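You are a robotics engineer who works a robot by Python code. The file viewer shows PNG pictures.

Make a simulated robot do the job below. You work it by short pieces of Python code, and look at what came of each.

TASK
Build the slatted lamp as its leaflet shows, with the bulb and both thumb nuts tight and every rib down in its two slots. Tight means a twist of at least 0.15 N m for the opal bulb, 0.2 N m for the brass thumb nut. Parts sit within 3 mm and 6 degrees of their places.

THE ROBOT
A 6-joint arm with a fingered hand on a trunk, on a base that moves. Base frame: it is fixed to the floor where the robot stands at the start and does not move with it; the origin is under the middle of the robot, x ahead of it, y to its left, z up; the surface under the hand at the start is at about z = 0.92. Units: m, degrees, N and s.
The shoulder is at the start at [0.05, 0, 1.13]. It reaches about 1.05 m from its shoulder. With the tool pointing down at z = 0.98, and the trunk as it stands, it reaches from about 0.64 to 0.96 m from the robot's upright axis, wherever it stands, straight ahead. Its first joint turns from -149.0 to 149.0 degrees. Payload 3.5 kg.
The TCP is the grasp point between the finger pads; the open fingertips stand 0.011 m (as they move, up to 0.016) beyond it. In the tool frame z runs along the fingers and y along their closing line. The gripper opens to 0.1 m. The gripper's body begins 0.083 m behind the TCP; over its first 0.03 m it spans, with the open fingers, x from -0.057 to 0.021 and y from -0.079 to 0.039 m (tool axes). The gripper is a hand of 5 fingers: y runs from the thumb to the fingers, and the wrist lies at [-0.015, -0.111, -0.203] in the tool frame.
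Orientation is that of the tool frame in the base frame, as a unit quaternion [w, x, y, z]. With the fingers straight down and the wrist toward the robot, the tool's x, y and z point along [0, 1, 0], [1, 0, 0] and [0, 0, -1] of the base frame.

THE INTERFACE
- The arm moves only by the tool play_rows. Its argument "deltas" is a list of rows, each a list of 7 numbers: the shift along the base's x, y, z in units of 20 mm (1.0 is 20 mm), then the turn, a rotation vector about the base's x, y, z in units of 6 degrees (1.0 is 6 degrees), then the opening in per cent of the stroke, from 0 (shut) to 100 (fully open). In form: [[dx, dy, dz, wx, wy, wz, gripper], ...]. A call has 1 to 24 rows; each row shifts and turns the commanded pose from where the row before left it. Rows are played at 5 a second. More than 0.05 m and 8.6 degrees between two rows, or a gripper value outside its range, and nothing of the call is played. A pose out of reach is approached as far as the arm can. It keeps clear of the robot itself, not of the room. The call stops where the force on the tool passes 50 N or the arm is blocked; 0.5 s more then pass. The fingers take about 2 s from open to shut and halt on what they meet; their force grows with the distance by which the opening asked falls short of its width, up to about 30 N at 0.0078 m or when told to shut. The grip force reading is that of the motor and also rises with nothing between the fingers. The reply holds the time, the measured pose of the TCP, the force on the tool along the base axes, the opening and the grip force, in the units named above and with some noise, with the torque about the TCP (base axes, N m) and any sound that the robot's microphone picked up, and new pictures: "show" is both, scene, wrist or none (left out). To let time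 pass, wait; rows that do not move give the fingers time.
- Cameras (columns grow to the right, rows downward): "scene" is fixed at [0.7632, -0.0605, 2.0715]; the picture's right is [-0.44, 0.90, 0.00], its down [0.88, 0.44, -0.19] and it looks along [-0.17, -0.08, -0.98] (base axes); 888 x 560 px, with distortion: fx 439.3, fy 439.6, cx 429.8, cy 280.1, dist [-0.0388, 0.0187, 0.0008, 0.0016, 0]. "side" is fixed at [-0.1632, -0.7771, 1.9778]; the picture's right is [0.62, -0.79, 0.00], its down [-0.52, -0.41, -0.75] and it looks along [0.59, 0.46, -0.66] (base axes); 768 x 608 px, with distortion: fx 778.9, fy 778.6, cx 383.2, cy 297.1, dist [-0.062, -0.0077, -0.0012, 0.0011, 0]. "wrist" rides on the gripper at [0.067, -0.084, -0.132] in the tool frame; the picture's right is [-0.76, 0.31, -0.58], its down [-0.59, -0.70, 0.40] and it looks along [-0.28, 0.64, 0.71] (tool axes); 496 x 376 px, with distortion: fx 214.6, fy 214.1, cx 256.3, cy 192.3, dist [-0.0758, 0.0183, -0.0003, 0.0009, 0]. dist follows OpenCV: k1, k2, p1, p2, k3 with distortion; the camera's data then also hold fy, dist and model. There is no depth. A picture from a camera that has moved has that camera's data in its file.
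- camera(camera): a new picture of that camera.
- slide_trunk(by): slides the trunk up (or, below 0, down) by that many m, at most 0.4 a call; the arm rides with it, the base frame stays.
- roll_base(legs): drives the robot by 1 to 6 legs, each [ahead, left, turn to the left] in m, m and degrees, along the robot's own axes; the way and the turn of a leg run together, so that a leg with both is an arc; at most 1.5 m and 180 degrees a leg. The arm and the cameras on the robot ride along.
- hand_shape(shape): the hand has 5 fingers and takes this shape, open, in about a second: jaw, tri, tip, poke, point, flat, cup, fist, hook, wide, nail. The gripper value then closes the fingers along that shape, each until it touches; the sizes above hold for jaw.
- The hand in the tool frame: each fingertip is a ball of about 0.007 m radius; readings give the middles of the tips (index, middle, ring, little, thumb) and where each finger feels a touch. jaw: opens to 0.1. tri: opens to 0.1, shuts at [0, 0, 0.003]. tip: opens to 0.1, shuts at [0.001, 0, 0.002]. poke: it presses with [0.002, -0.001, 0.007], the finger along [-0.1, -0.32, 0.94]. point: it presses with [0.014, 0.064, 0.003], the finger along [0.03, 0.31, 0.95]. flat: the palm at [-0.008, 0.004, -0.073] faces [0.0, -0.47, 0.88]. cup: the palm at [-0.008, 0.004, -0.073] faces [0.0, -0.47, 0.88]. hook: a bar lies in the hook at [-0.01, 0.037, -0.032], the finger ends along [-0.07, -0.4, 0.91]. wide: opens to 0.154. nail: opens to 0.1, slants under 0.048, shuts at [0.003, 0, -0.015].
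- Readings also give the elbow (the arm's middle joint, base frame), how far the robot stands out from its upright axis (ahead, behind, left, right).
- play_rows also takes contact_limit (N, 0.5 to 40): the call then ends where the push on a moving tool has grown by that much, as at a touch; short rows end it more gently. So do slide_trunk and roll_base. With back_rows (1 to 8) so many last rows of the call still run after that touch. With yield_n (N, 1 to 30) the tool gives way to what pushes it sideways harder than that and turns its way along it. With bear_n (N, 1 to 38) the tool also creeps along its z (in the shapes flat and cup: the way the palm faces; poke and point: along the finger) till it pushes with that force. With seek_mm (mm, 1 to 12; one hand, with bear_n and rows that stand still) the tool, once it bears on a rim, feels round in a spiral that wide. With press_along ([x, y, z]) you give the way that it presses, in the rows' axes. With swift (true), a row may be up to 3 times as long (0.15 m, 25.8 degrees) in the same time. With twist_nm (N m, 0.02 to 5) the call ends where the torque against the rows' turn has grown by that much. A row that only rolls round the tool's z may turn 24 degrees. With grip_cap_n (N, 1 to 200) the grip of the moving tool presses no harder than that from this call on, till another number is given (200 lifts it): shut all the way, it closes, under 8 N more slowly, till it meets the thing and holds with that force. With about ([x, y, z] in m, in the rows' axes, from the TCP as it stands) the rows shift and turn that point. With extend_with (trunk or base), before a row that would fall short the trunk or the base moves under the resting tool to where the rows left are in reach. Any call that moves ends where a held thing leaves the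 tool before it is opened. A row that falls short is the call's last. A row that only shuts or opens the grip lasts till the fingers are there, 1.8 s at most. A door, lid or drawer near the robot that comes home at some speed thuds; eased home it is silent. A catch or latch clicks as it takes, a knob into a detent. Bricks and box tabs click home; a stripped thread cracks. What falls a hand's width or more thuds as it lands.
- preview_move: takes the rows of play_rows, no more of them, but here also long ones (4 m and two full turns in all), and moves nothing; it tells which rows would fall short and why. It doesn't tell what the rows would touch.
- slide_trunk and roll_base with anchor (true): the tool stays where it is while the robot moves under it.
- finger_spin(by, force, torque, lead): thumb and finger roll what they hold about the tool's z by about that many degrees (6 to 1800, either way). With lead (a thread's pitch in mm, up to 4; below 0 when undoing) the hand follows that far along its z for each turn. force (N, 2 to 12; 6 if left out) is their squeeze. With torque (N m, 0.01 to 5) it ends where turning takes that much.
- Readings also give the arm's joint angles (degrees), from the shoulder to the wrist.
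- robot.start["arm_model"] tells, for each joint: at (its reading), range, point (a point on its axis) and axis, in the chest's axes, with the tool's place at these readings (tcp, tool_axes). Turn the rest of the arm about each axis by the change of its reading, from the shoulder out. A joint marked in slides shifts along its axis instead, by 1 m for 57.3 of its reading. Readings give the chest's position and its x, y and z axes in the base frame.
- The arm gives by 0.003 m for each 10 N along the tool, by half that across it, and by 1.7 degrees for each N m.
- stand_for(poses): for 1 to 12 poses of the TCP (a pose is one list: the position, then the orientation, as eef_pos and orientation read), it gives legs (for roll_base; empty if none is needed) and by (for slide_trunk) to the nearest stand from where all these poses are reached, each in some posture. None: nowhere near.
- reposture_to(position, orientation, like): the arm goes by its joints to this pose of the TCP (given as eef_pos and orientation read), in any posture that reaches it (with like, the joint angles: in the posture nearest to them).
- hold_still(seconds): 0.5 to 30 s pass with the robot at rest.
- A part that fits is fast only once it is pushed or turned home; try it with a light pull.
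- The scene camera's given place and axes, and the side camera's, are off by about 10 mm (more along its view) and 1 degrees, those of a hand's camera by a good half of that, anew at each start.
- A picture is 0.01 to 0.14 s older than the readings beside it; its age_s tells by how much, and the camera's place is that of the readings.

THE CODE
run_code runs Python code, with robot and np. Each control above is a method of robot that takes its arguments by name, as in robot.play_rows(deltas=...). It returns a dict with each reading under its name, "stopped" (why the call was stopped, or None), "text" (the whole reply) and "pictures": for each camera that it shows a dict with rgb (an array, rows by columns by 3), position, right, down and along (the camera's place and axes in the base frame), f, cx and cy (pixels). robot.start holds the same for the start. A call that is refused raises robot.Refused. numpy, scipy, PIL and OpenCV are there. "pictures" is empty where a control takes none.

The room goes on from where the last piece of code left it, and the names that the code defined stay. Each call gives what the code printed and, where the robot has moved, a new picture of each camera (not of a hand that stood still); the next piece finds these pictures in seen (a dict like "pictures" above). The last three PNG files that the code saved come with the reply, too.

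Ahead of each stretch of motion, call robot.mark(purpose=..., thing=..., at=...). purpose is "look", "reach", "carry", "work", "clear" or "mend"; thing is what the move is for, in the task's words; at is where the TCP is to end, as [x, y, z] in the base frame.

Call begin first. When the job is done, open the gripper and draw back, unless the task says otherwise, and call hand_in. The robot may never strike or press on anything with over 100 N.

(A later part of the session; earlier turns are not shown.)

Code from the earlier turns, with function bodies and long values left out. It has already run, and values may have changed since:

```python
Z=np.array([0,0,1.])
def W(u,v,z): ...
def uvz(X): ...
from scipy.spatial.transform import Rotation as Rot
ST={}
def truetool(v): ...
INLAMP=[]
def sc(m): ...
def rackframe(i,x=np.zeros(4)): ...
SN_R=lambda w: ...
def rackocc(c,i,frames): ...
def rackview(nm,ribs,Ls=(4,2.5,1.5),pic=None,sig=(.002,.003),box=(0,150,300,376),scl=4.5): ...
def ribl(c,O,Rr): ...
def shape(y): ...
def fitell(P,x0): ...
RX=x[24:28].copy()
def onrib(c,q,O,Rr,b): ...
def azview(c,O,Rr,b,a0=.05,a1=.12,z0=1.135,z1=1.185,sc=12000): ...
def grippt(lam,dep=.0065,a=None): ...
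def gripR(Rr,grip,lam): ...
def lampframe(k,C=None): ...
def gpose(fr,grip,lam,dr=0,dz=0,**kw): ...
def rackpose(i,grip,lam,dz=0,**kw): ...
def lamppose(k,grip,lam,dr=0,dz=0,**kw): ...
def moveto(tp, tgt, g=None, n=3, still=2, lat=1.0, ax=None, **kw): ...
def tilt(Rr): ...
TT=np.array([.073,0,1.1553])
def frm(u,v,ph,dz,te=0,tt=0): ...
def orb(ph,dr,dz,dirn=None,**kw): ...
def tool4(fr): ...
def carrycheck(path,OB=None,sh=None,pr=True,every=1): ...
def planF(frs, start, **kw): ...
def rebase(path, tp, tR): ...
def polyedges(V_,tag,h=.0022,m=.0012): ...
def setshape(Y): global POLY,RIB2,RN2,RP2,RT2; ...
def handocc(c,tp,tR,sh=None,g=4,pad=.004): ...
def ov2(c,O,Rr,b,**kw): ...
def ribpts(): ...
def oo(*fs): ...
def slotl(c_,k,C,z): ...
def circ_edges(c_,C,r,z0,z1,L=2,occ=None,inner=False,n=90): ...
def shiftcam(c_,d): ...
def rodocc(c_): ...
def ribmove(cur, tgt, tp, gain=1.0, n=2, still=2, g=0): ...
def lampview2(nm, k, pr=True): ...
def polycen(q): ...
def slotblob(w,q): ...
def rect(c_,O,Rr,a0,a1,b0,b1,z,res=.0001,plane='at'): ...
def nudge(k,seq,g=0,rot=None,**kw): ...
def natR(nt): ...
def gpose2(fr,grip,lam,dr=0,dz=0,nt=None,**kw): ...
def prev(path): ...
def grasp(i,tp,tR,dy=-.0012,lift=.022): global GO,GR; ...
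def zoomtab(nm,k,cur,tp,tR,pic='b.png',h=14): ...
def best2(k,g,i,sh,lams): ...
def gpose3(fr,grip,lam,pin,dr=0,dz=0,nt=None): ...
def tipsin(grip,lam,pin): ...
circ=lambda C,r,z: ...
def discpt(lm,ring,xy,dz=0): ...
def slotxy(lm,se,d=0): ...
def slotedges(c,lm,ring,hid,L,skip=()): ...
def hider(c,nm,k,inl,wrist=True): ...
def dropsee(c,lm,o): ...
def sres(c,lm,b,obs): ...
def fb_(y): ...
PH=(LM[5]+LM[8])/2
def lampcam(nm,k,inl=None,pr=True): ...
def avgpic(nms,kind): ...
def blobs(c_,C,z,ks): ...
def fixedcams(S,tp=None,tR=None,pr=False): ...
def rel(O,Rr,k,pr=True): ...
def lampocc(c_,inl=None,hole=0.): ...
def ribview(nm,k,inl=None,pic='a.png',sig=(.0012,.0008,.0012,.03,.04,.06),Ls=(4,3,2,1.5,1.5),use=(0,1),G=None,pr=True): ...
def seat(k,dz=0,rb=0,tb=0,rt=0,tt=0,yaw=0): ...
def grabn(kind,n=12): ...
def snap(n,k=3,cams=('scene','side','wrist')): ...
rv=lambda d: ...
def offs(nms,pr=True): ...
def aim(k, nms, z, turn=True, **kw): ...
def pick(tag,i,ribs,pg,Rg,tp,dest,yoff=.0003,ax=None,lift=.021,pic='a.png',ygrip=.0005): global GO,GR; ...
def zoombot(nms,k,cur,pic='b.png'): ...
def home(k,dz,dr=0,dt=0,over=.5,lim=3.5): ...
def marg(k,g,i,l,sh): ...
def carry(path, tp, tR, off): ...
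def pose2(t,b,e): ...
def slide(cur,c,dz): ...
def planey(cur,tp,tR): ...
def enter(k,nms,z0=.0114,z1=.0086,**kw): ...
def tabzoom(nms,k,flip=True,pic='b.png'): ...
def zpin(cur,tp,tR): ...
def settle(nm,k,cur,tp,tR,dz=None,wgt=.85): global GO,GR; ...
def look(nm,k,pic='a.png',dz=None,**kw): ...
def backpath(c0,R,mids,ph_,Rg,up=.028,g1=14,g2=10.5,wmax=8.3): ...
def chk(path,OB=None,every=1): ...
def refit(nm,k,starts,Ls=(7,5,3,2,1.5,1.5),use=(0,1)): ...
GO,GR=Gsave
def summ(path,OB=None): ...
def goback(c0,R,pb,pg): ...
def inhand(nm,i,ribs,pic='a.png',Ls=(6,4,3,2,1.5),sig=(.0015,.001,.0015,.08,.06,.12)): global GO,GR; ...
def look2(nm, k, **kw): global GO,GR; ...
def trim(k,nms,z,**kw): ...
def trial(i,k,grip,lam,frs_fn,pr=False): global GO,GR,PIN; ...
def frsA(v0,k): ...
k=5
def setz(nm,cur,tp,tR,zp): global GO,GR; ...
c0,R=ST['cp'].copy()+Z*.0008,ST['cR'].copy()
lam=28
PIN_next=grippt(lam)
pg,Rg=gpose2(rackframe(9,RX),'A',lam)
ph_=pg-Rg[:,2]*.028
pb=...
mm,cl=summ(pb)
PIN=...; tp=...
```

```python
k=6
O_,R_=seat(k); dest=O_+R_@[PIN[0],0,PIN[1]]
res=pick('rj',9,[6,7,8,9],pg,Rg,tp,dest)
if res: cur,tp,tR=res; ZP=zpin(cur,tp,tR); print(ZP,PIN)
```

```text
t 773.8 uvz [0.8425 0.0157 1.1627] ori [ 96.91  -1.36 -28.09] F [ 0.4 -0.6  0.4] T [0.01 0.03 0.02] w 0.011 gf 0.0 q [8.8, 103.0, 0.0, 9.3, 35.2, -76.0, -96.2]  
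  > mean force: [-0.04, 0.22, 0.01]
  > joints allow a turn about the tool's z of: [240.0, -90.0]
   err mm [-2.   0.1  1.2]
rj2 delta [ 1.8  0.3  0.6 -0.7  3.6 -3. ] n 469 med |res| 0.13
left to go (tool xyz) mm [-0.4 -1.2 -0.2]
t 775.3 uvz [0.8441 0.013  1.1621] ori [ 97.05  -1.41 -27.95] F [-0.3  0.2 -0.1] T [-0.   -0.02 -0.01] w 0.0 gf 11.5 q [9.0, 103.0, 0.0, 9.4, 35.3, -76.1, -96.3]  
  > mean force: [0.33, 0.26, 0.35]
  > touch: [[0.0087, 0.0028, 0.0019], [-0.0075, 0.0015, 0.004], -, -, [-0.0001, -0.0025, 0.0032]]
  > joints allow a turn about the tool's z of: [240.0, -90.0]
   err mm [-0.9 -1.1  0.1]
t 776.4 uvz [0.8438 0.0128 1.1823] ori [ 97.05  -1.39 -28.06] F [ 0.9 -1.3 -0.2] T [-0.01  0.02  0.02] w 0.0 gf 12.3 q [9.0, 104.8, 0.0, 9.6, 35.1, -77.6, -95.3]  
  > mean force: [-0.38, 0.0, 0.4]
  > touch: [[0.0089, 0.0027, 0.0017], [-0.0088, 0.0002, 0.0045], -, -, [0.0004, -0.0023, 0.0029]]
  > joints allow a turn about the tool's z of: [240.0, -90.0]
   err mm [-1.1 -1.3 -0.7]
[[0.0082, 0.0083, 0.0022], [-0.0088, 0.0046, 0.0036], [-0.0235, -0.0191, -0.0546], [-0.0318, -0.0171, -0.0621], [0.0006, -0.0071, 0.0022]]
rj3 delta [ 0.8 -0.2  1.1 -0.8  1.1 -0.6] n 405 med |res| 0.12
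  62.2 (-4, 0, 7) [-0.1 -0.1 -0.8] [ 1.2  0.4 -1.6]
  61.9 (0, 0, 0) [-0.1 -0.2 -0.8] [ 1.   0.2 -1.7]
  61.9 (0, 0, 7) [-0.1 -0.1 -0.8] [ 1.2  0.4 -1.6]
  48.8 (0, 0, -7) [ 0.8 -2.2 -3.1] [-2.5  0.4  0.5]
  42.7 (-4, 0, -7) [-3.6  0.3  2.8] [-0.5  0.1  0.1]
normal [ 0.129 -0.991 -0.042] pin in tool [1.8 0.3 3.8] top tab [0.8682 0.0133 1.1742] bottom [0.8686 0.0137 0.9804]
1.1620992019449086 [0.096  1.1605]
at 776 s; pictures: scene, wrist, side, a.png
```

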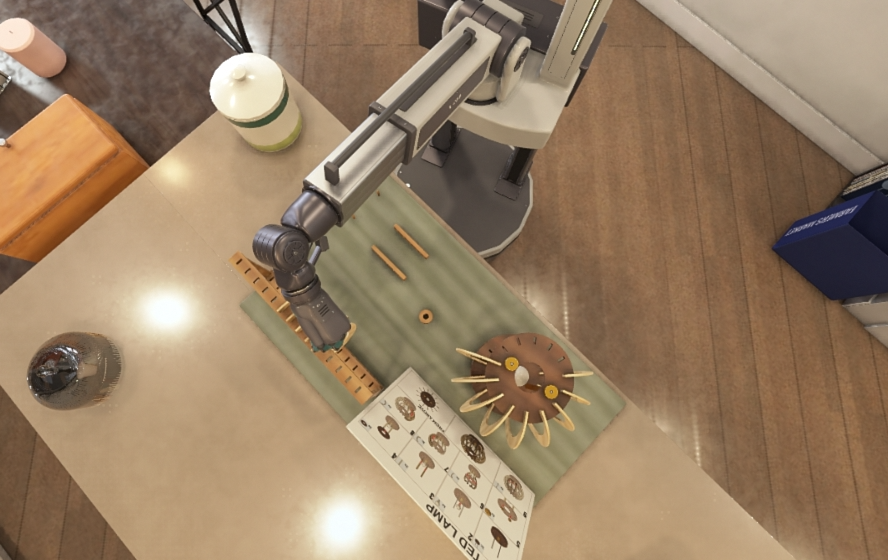

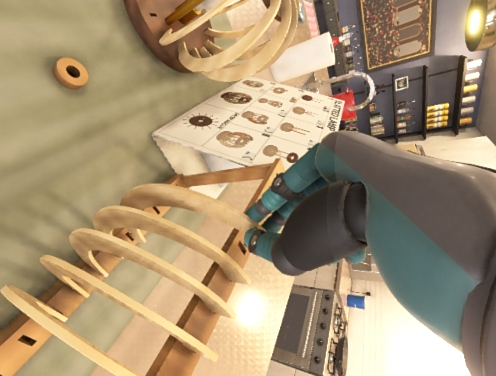

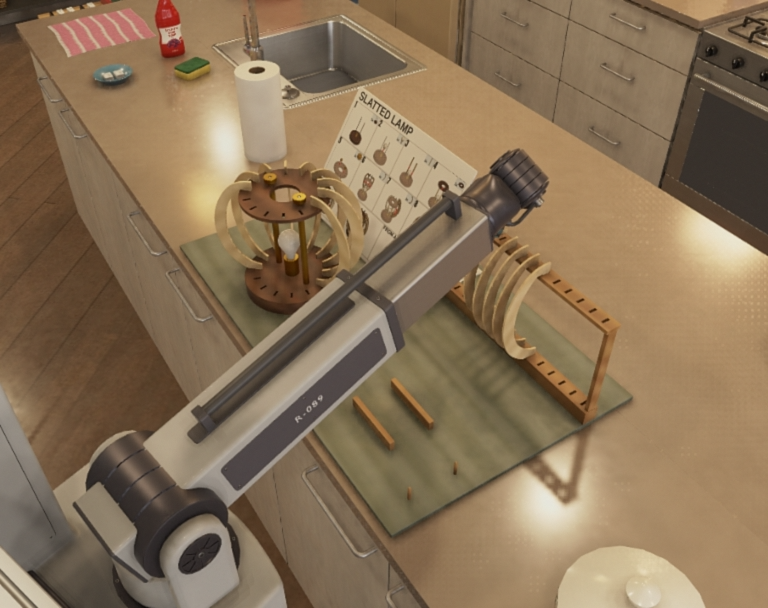

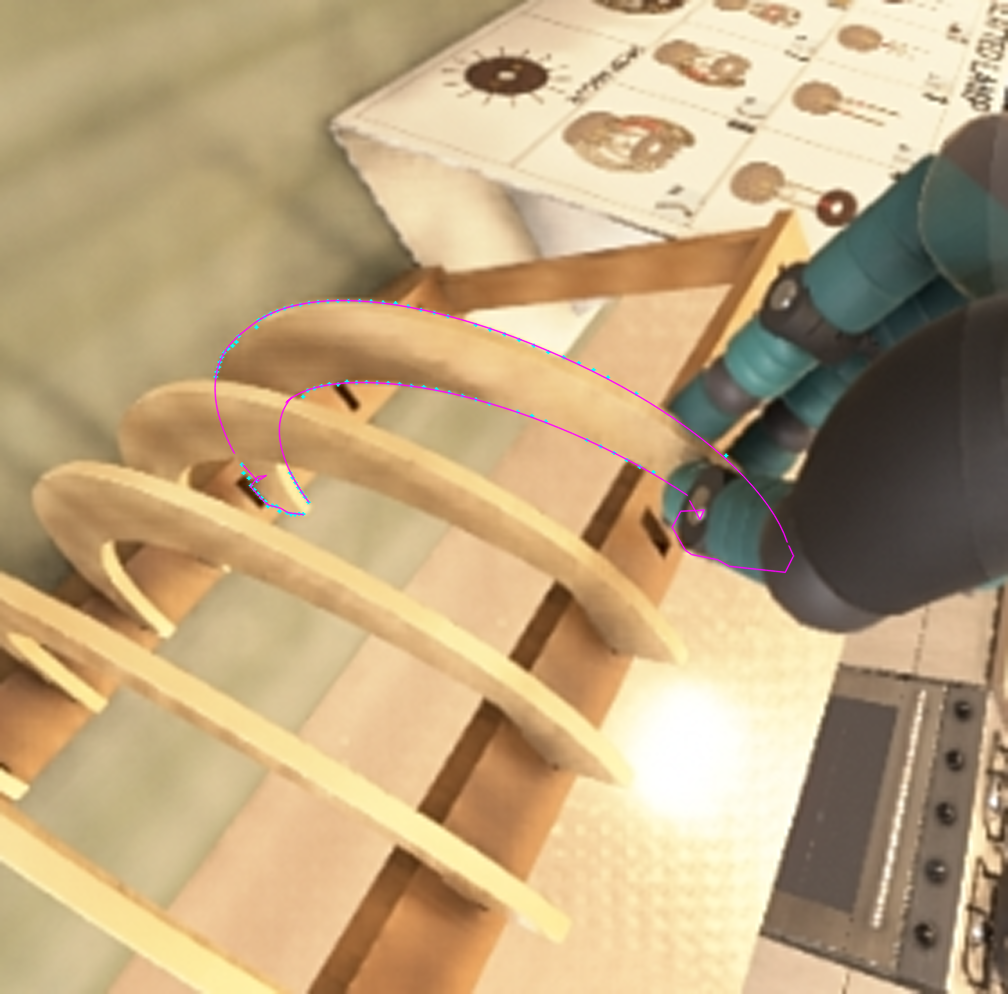

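```python
def look3(nm,k,dz=-.0001,**kw):
    global ZP
    cur,tp,tR=look2(nm,k,**kw); cur,tp,tR=ribview(nm,k,pic=None,pr=False); cur=settle(nm,k,cur,tp,tR,dz=dz); ZP=zpin(cur,tp,tR); print('ZP',ZP,GR[:,1].round(3)); return cur,tp,tR
pin=np.array([PIN[0],0,PIN[1]]); d=tp+tR@[.0003,-.0005,.0025]-(cur[0]+cur[1]@pin); cur=(cur[0]+d,cur[1]); GO=tR.T@(cur[0]-tp); ZP=PIN[1]
phi=PH+k*360/14; v0=uvz(cur[0]+cur[1]@TT)[1]
frs=frsA(v0,k)
path=planF(frs,cur,wmax=8.2); cc=carrycheck(path,pr=False); print(len(path),cc)
if cc[0].min()>4 and cc[1][0]>.0015:
    r=carry(path,tp,tR,W(-.1,-.6,.7)*1e-3)
    if r and not r['stopped']: cur,tp,tR=look3('rj4',k)
```

```text
17 (array([ 8.6, 14.5]), (0.0022243870310298753, 'rib', 'lamp'), (0.013448510350494422, 'thumb', 'lamp'))
t 781.1 uvz [0.5244 0.3799 1.1756] ori [ 81.96  -1.61 -28.13] F [ 0.7 -0.2 -0.4] T [-0.02 -0.03  0.  ] w 0.0 gf 12.2 q [-42.5, 105.7, 0.0, 6.1, -10.2, -62.8, -28.4]  
  > mean force: [-0.13, 0.0, -0.04]
  > touch: [[0.0089, 0.0029, 0.0027], [-0.0086, 0.0014, 0.0043], -, -, [-0.0015, -0.0034, 0.0035]]
  > joints allow a turn about the tool's z of: [130.0, -50.0]
   err mm [-0.  -0.1  0.3]
[(97, [-0.1, -0.3, 0.9]), (98, [-0.1, -0.3, 0.9]), (98, [-0.1, -0.3, 0.9]), (99, [-0.1, -0.3, 0.9]), (98, [-0.1, -0.3, 0.9])]
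rj4 delta [ 2.3 -0.8  0.3 -2.1  2.3  3.9] sd [0.21 0.35 0.34 1.52 0.86 1.  ] n [32, 57] med 0.08
 prior   bottom (r,t,z) mm [-1.23 -0.76 13.25]  top [-1.19 -1.13 13.39]  rot (e,t,z) [0.22 0.2  0.12]
rib fit: shift mm [-0.51 -0.68 -0.74] turn [ 0.06 -0.6   0.91] bias px [0.02 0.07 0.01] n [125, 34, 96] med 0.10 sd [0.27 0.18 0.37 0.05 0.14 0.19]
   bottom (r,t,z) mm [ 0.45 -1.57 12.27]  top [-1.54 -2.15 12.4 ]  rot (e,t,z) [ 0.28 -0.4   1.03]
 by pick height dz 0.48 used 0.41; plane y -0.31 fingers -0.10   bottom (r,t,z) mm [ 0.62 -1.45 12.68]  top [-0.99 -1.73 12.81]  rot (e,t,z) [ 0.19 -0.29  1.03]
 off rj4 [1.32 0.15 0.74] [-0.11  0.02  0.12]
   bottom (r,t,z) mm [ 0.47 -1.56 12.27]  top [-1.55 -2.15 12.41]  rot (e,t,z) [ 0.28 -0.41  1.03]
 by pick height dz 0.47 used -0.10; plane y 0.23 fingers -0.10   bottom (r,t,z) mm [ 0.43 -1.59 12.17]  top [-1.68 -2.25 12.31]  rot (e,t,z) [ 0.3  -0.44  1.03]
ZP 1.1610162194485991 [ 0.115 -0.993 -0.035]
at 781 s; pictures: scene, wrist, side, a.png
```

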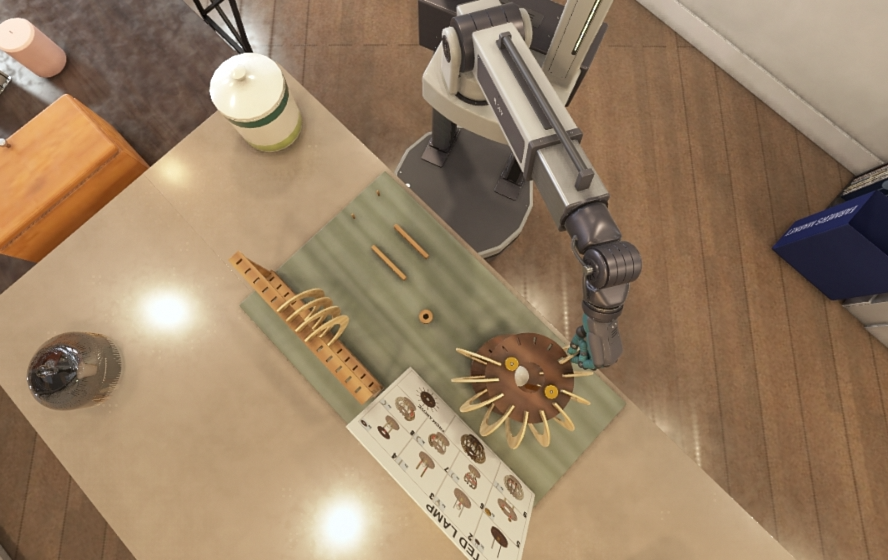

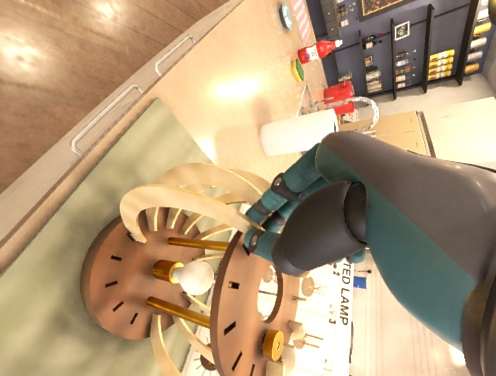

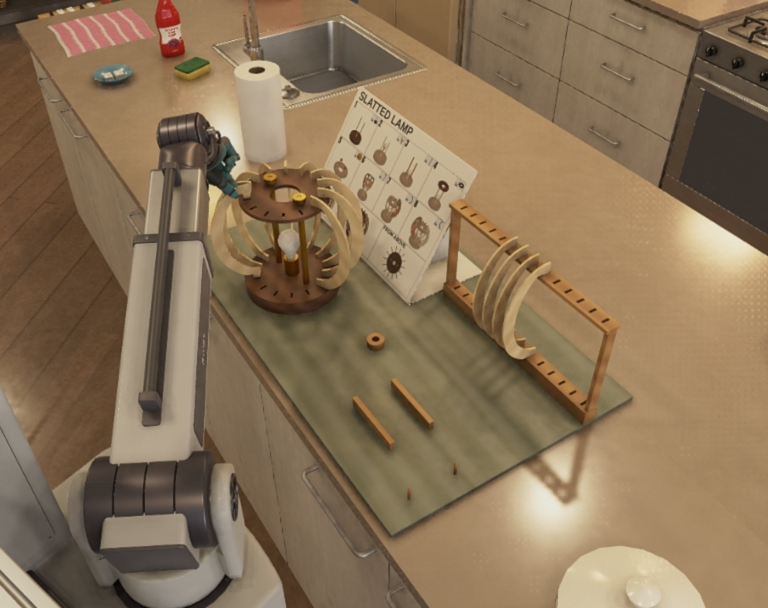

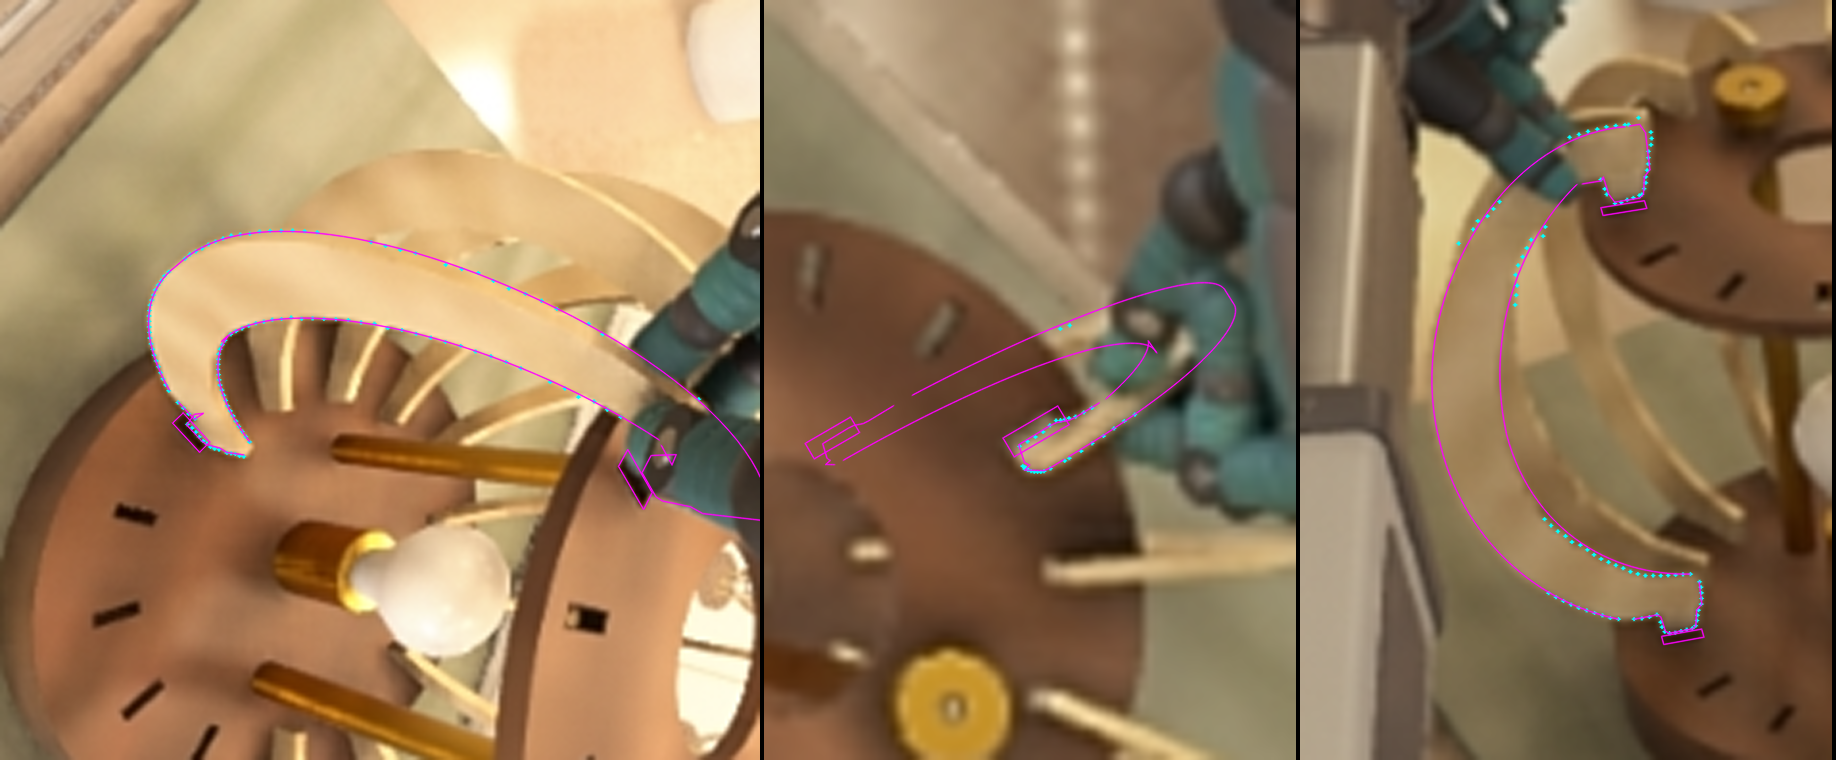

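```python
cur,tp,tR=ribview('rj4',k,pic=None,pr=False); cur=settle('rj4',k,cur,tp,tR,dz=.0001)
r=trim(k,['rj4','rj4','ri6'],.0116)
cur,tp,tR=look('rj5',k,dz=.0001)
```

```text
bottom (r,t,z) mm [ 0.44 -1.61 12.14]  top [-1.62 -2.23 12.27]  rot (e,t,z) [ 0.29 -0.42  1.02]
 by pick height dz 0.05 used 0.10; plane y 0.11 fingers -0.10   bottom (r,t,z) mm [ 0.48 -1.58 12.23]  top [-1.48 -2.13 12.37]  rot (e,t,z) [ 0.27 -0.4   1.02]
 off rj4 [1.32 0.15 0.74] [-0.11  0.02  0.13]
 off rj4 [1.32 0.15 0.74] [-0.11  0.02  0.13]
 off ri6 [ 0.16 -0.9   0.49] [-0.13 -0.14 -0.02]
move [ 1.37  1.32 -0.8 ] [-0.15  0.5  -0.95]
t 781.8 uvz [0.5228 0.3782 1.1748] ori [ 80.76  -1.36 -28.89] F [ 0.6 -0.1 -0.6] T [0.05 0.01 0.03] w 0.0 gf 11.7 q [-43.0, 105.6, 0.0, 6.0, -12.0, -62.6, -26.9]  
  > mean force: [-0.37, 0.03, -0.09]
  > touch: [[0.0098, 0.0027, 0.002], [-0.0092, 0.0007, 0.0037], -, -, [-0.0009, -0.0032, 0.0025]]
  > joints allow a turn about the tool's z of: [130.0, -50.0]
   err mm [ 0.  -0.9  0.3]
rj5 delta [ 0.3  1.   0.6 -1.8  4.4  2.5] sd [0.21 0.33 0.32 1.39 0.81 0.95] n [36, 56] med 0.07
 prior   bottom (r,t,z) mm [-1.57 -0.42 11.9 ]  top [-1.19 -0.39 12.03]  rot (e,t,z) [0.1  0.3  0.06]
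rib fit: shift mm [-0.11  0.12  0.46] turn [ 0.62 -0.13  0.57] bias px [0.04 0.05 0.06] n [127, 36, 105] med 0.12 sd [0.25 0.16 0.3  0.05 0.13 0.18]
   bottom (r,t,z) mm [-1.21  1.74 12.32]  top [-1.26 -0.34 12.44]  rot (e,t,z) [0.73 0.17 0.62]
 by pick height dz -0.57 used 0.10; plane y -0.12 fingers -0.20   bottom (r,t,z) mm [-1.17  1.77 12.42]  top [-1.12 -0.24 12.54]  rot (e,t,z) [0.71 0.2  0.62]
 off rj5 [ 2.12 -0.16  0.9 ] [-0.15 -0.17  0.11]
at 782 s; pictures: scene, wrist, side, a.png
```

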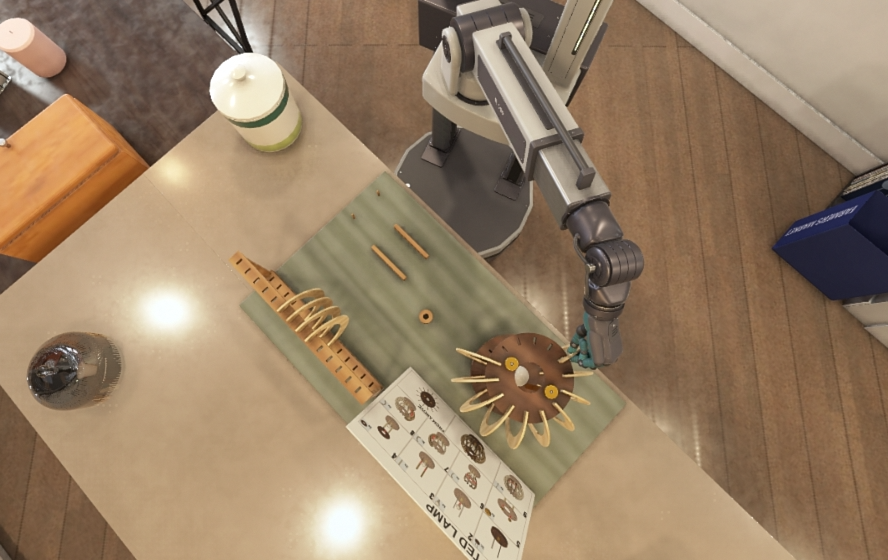

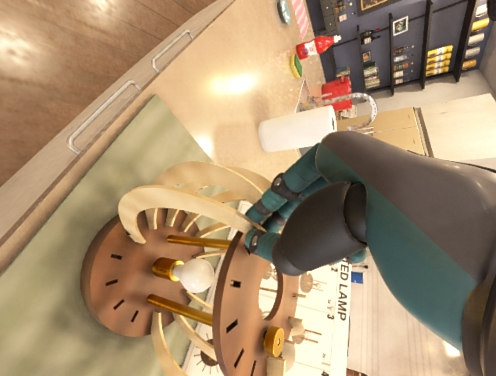

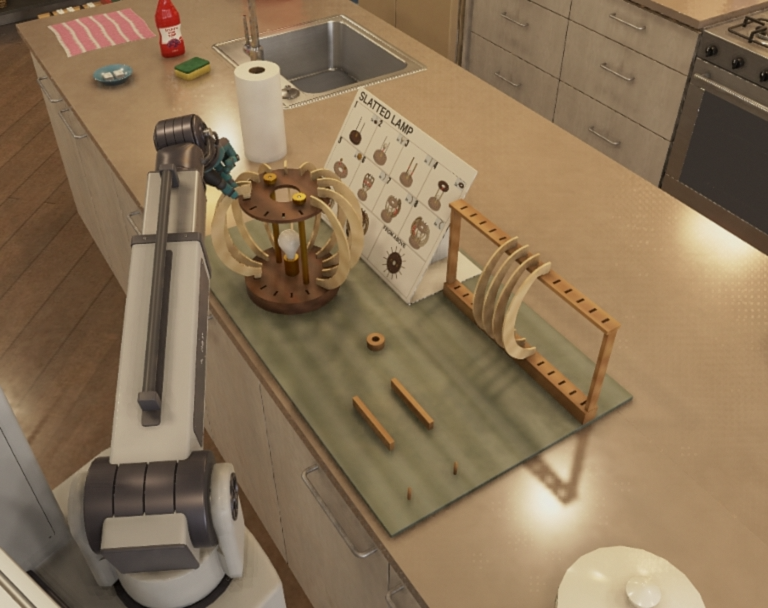

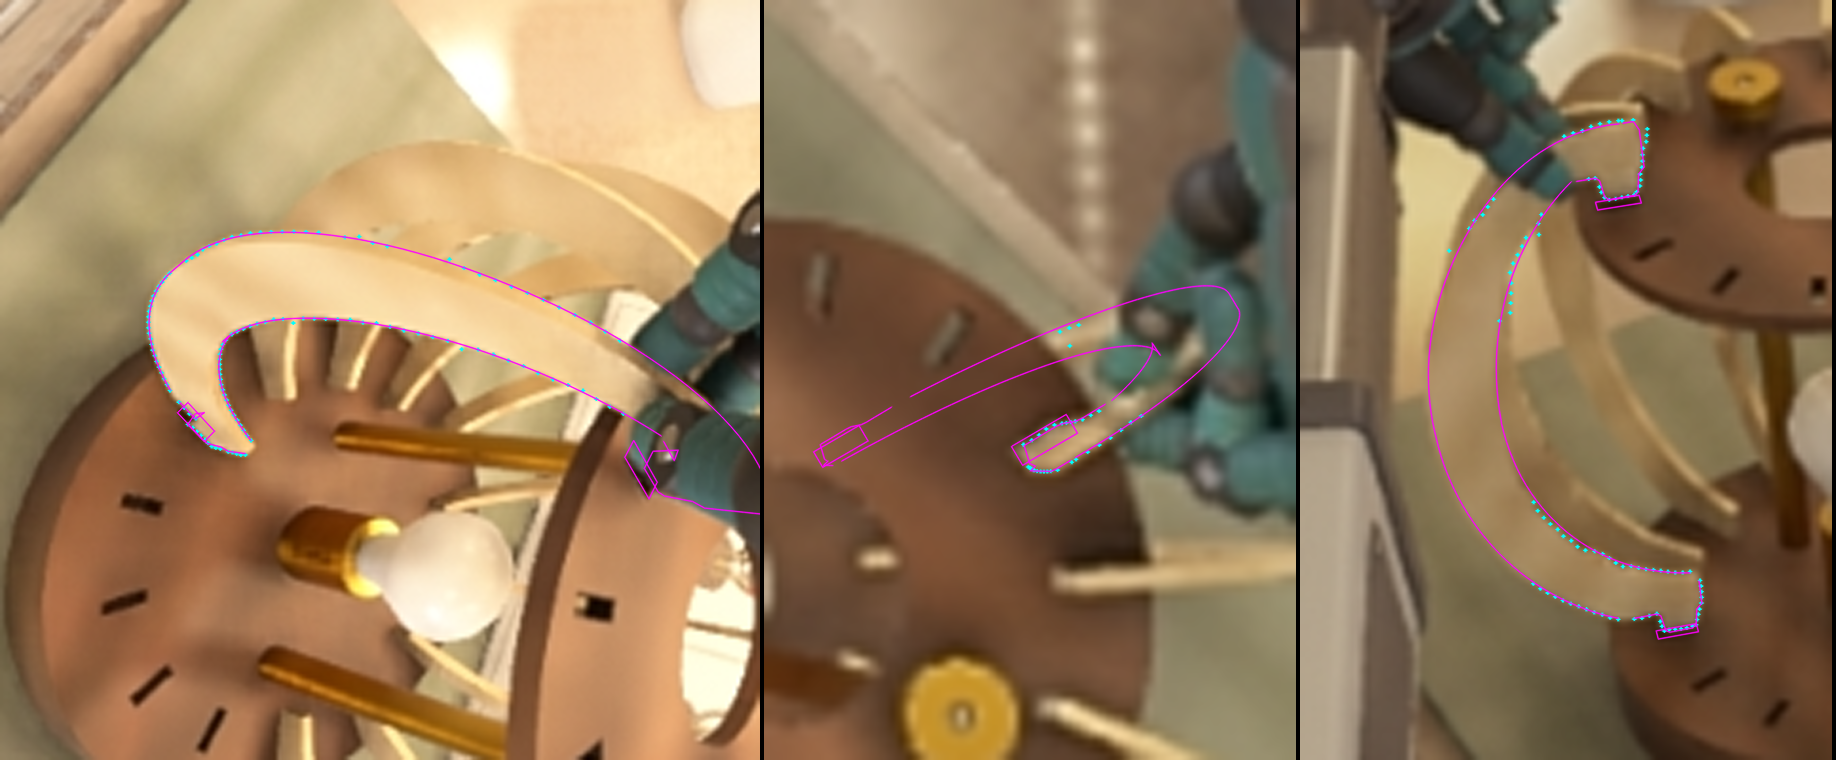

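```python
r=trim(k,['rj4','rj5'],.0115)
cur,tp,tR=look('rj6',k,dz=0.)
```

```text
off rj4 [1.32 0.15 0.74] [-0.11  0.02  0.13]
 off rj5 [ 2.12 -0.16  0.9 ] [-0.15 -0.17  0.11]
move [ 0.67  0.2  -0.82] [-0.6   0.09 -0.63]
t 782.5 uvz [0.5213 0.3791 1.1736] ori [ 80.01  -0.8  -28.91] F [ 0.5 -0.3  0.8] T [0.02 0.01 0.  ] w 0.0 gf 12.1 q [-43.1, 105.4, 0.0, 5.9, -12.3, -61.9, -26.0]  
  > mean force: [0.08, 0.05, -0.11]
  > touch: [[0.0093, 0.0034, 0.0021], [-0.0086, 0.002, 0.0039], -, -, [-0.0006, -0.0033, 0.0026]]
  > joints allow a turn about the tool's z of: [130.0, -50.0]
   err mm [-0.7 -0.1 -0.1]
rj6 delta [ 1.8  1.   2.  -4.9  3.8  2.2] sd [0.23 0.36 0.33 1.61 0.9  1.02] n [36, 56] med 0.09
 prior   bottom (r,t,z) mm [-0.15 -0.25 10.98]  top [-0.34 -0.07 11.12]  rot (e,t,z) [0.06 0.13 0.17]
rib fit: shift mm [ 0.08 -0.02  0.19] turn [0.09 0.04 0.16] bias px [ 0.01 -0.    0.04] n [129, 34, 110] med 0.13 sd [0.22 0.15 0.26 0.04 0.11 0.17]
   bottom (r,t,z) mm [-0.21 -0.01 11.19]  top [-0.26 -0.13 11.33]  rot (e,t,z) [0.15 0.17 0.33]
 by pick height dz -0.88 used 0.00; plane y -0.09 fingers -0.20   bottom (r,t,z) mm [-0.21 -0.01 11.19]  top [-0.26 -0.13 11.33]  rot (e,t,z) [0.15 0.17 0.33]
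 off rj6 [ 2.03 -0.1   0.32] [-0.06 -0.04  0.29]
at 783 s; pictures: scene, wrist, side, a.png
```

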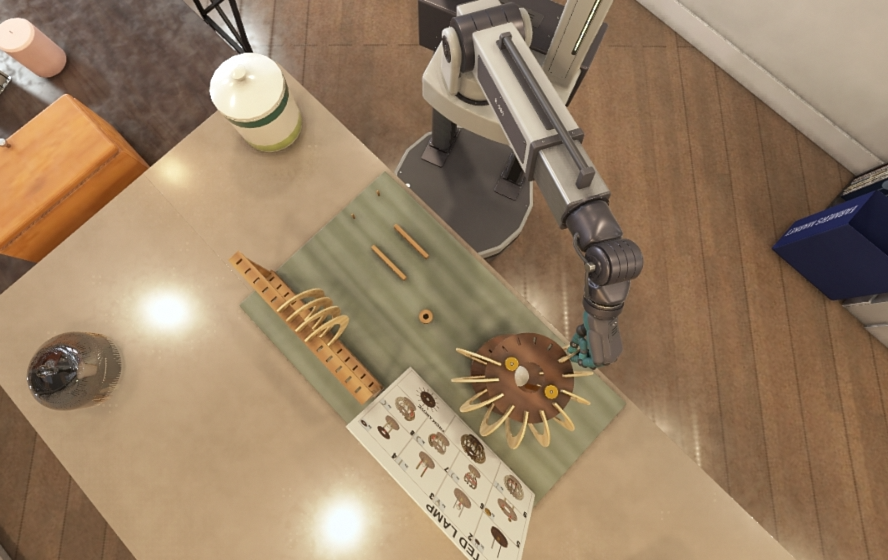

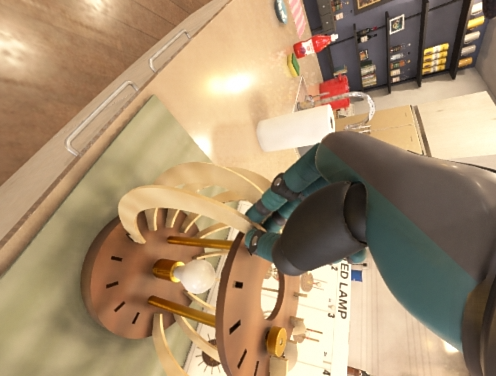

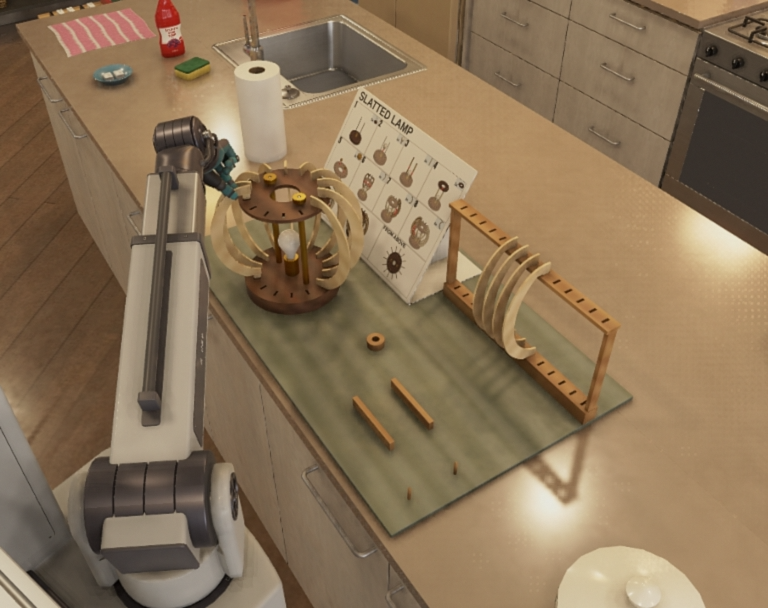

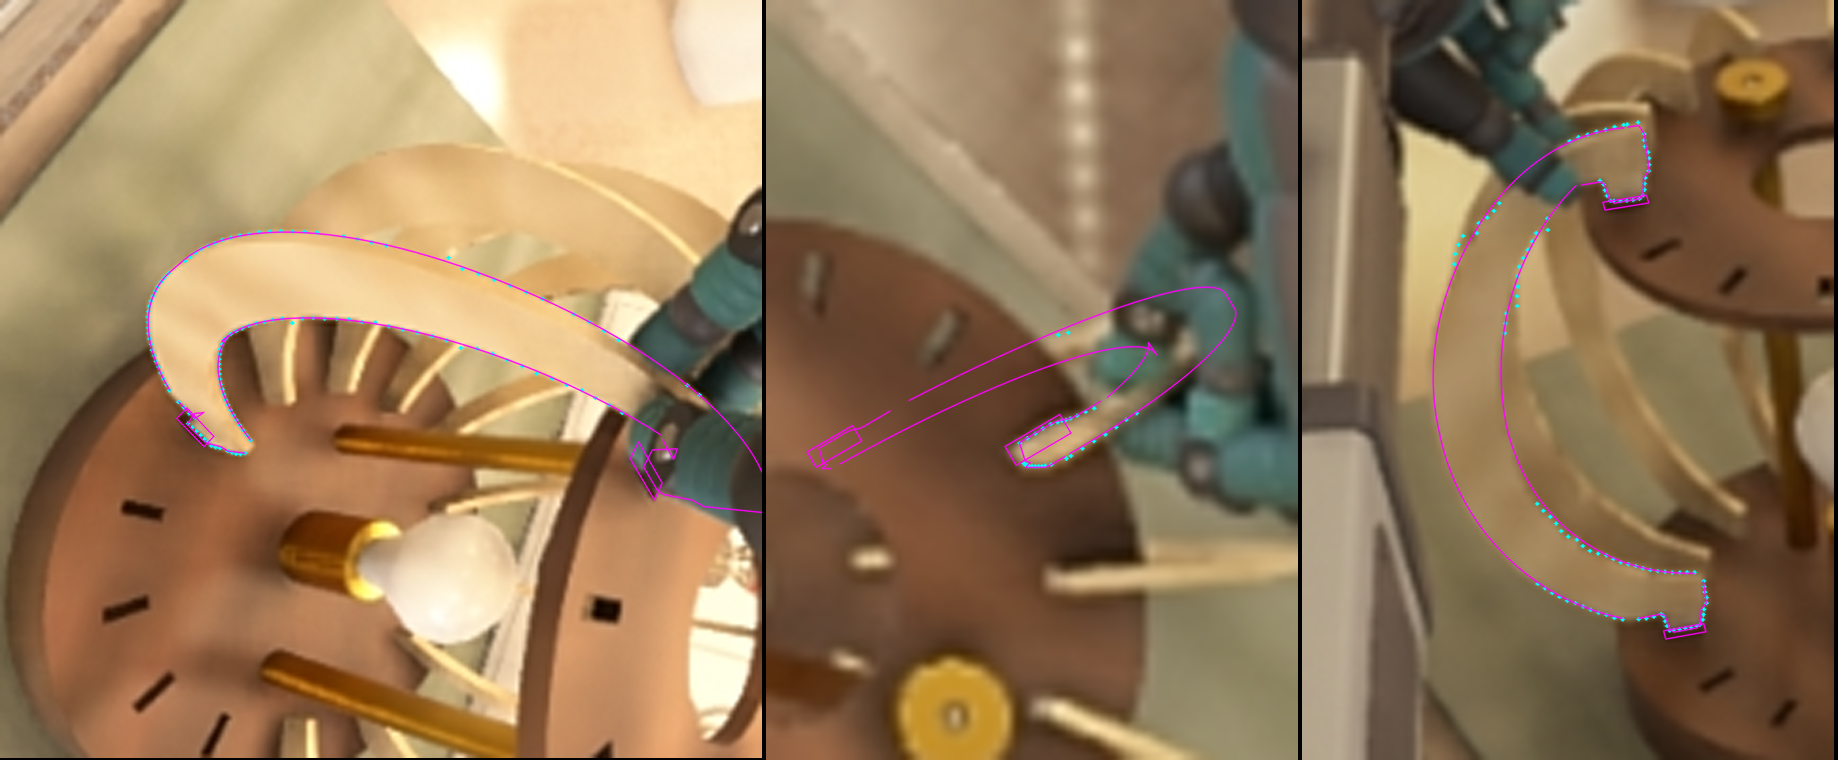

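```python
r=nudge(k,[(.1,.05,-.5),(.1,.05,-1.5),(.1,.05,-2.7),(.1,.05,-2.7),(.1,.05,-2.7)])
cur,tp,tR=look('rj7',k,dz=0.)
```

```text
t 783.6 uvz [0.5201 0.3788 1.1714] ori [ 79.98  -0.67 -28.89] F [-0.1 -0.1  0.7] T [-0.01  0.01 -0.02] w 0.0 gf 11.7 q [-43.2, 105.2, 0.0, 5.8, -12.4, -61.7, -25.9]  
  > mean force: [-0.01, 0.3, -0.11]
  > touch: [[0.0083, 0.003, 0.0015], [-0.0089, 0.0005, 0.0045], -, -, [-0.0009, -0.0038, 0.0038]]
  > joints allow a turn about the tool's z of: [130.0, -50.0]
   err mm [-1.8 -0.4  0.4]
rj7 delta [ 1.6  0.   2.1 -3.8  5.6  3.8] sd [0.23 0.35 0.36 1.58 0.87 1.03] n [35, 56] med 0.08
 prior   bottom (r,t,z) mm [1.1  0.01 9.  ]  top [ 1.07 -0.08  9.14]  rot (e,t,z) [0.14 0.18 0.37]
rib fit: shift mm [-0.25 -0.26 -0.23] turn [ 0.03 -0.08 -0.07] bias px [ 0.03 -0.03  0.05] n [118, 36, 105] med 0.12 sd [0.22 0.16 0.28 0.05 0.11 0.17]
   bottom (r,t,z) mm [ 1.12 -0.11  8.74]  top [ 0.84 -0.3   8.88]  rot (e,t,z) [0.17 0.1  0.31]
 by pick height dz -0.62 used 0.00; plane y 0.17 fingers -0.20   bottom (r,t,z) mm [ 1.12 -0.11  8.74]  top [ 0.84 -0.3   8.88]  rot (e,t,z) [0.17 0.1  0.31]
 off rj7 [0.84 0.22 0.83] [-0.05 -0.05  0.34]
at 784 s; pictures: scene, wrist, side, a.png
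```

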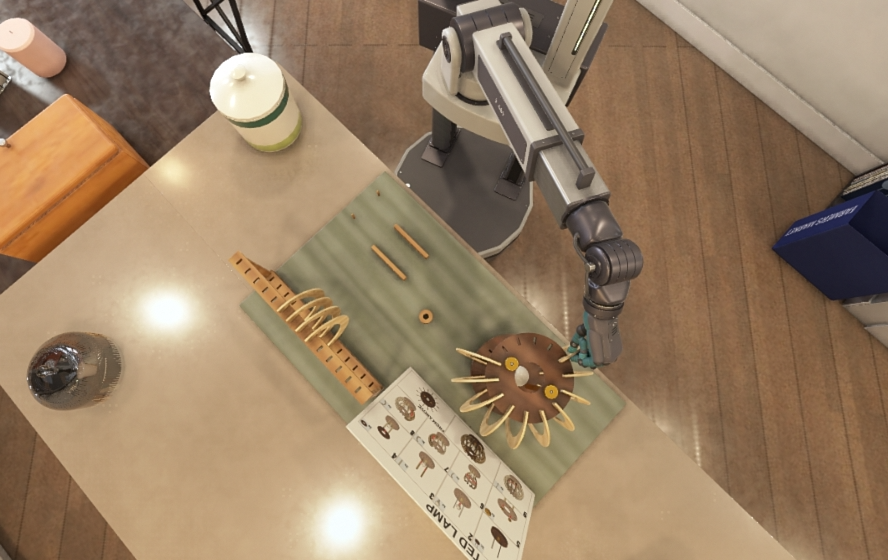

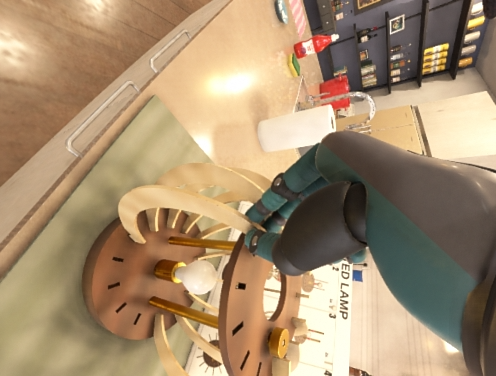

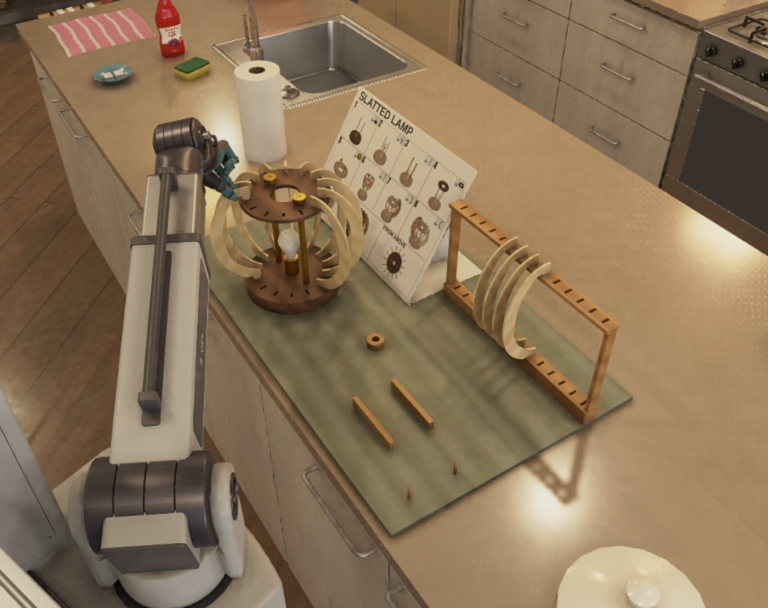

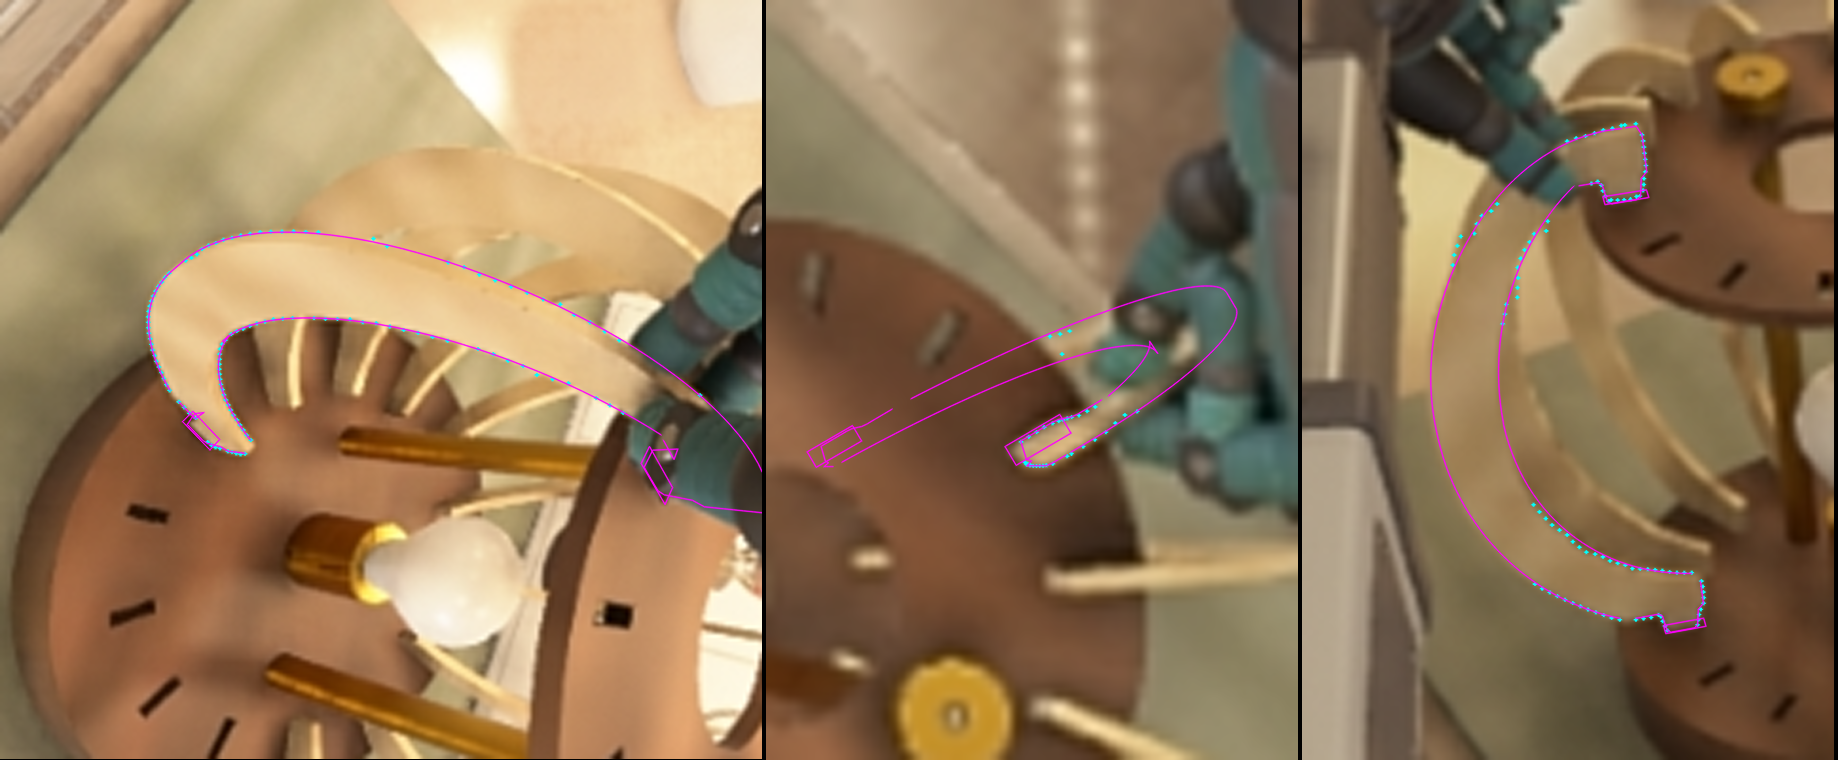

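```python
r=home(k,8.7,-.2,0.05,over=.3)
cur,tp,tR=look('rj8',k,dz=0.)
```

```text
t 785.0 uvz [0.5215 0.3782 1.1623] ori [ 79.85  -0.61 -28.99] F [ 0.7 -0.9 -0.5] T [ 0.03 -0.03  0.01] w 0.0 gf 11.8 q [-43.2, 104.3, 0.0, 5.7, -12.5, -60.8, -25.6]  
  > mean force: [0.3, -0.14, 0.07]
  > touch: [[0.0093, 0.0028, 0.0018], [-0.0083, 0.0009, 0.0042], -, -, [-0.0007, -0.0021, 0.0036]]
  > joints allow a turn about the tool's z of: [130.0, -50.0]
   err mm [-0.6 -0.8  0.3]
rj8 delta [ 0.7  0.7  2.1 -1.6  3.5  3. ] sd [0.25 0.37 0.33 1.59 0.93 0.99] n [31, 56] med 0.10
 prior   bottom (r,t,z) mm [ 1.   -0.75 -0.33]  top [ 0.65 -0.89 -0.19]  rot (e,t,z) [0.15 0.08 0.26]
rib fit: shift mm [-0.    0.08  0.07] turn [ 0.11  0.02 -0.11] bias px [ 0.05 -0.1   0.04] n [113, 29, 81] med 0.12 sd [0.24 0.17 0.3  0.05 0.13 0.19]
   bottom (r,t,z) mm [ 0.91 -0.25 -0.25]  top [ 0.64 -0.74 -0.11]  rot (e,t,z) [0.26 0.11 0.15]
 by pick height dz -0.71 used 0.00; plane y 0.09 fingers -0.20   bottom (r,t,z) mm [ 0.91 -0.25 -0.25]  top [ 0.64 -0.74 -0.11]  rot (e,t,z) [0.26 0.11 0.15]
 off rj8 [1.01 0.85 0.77] [-0.03 -0.03  0.29]
at 785 s; pictures: scene, wrist, side, a.png
```

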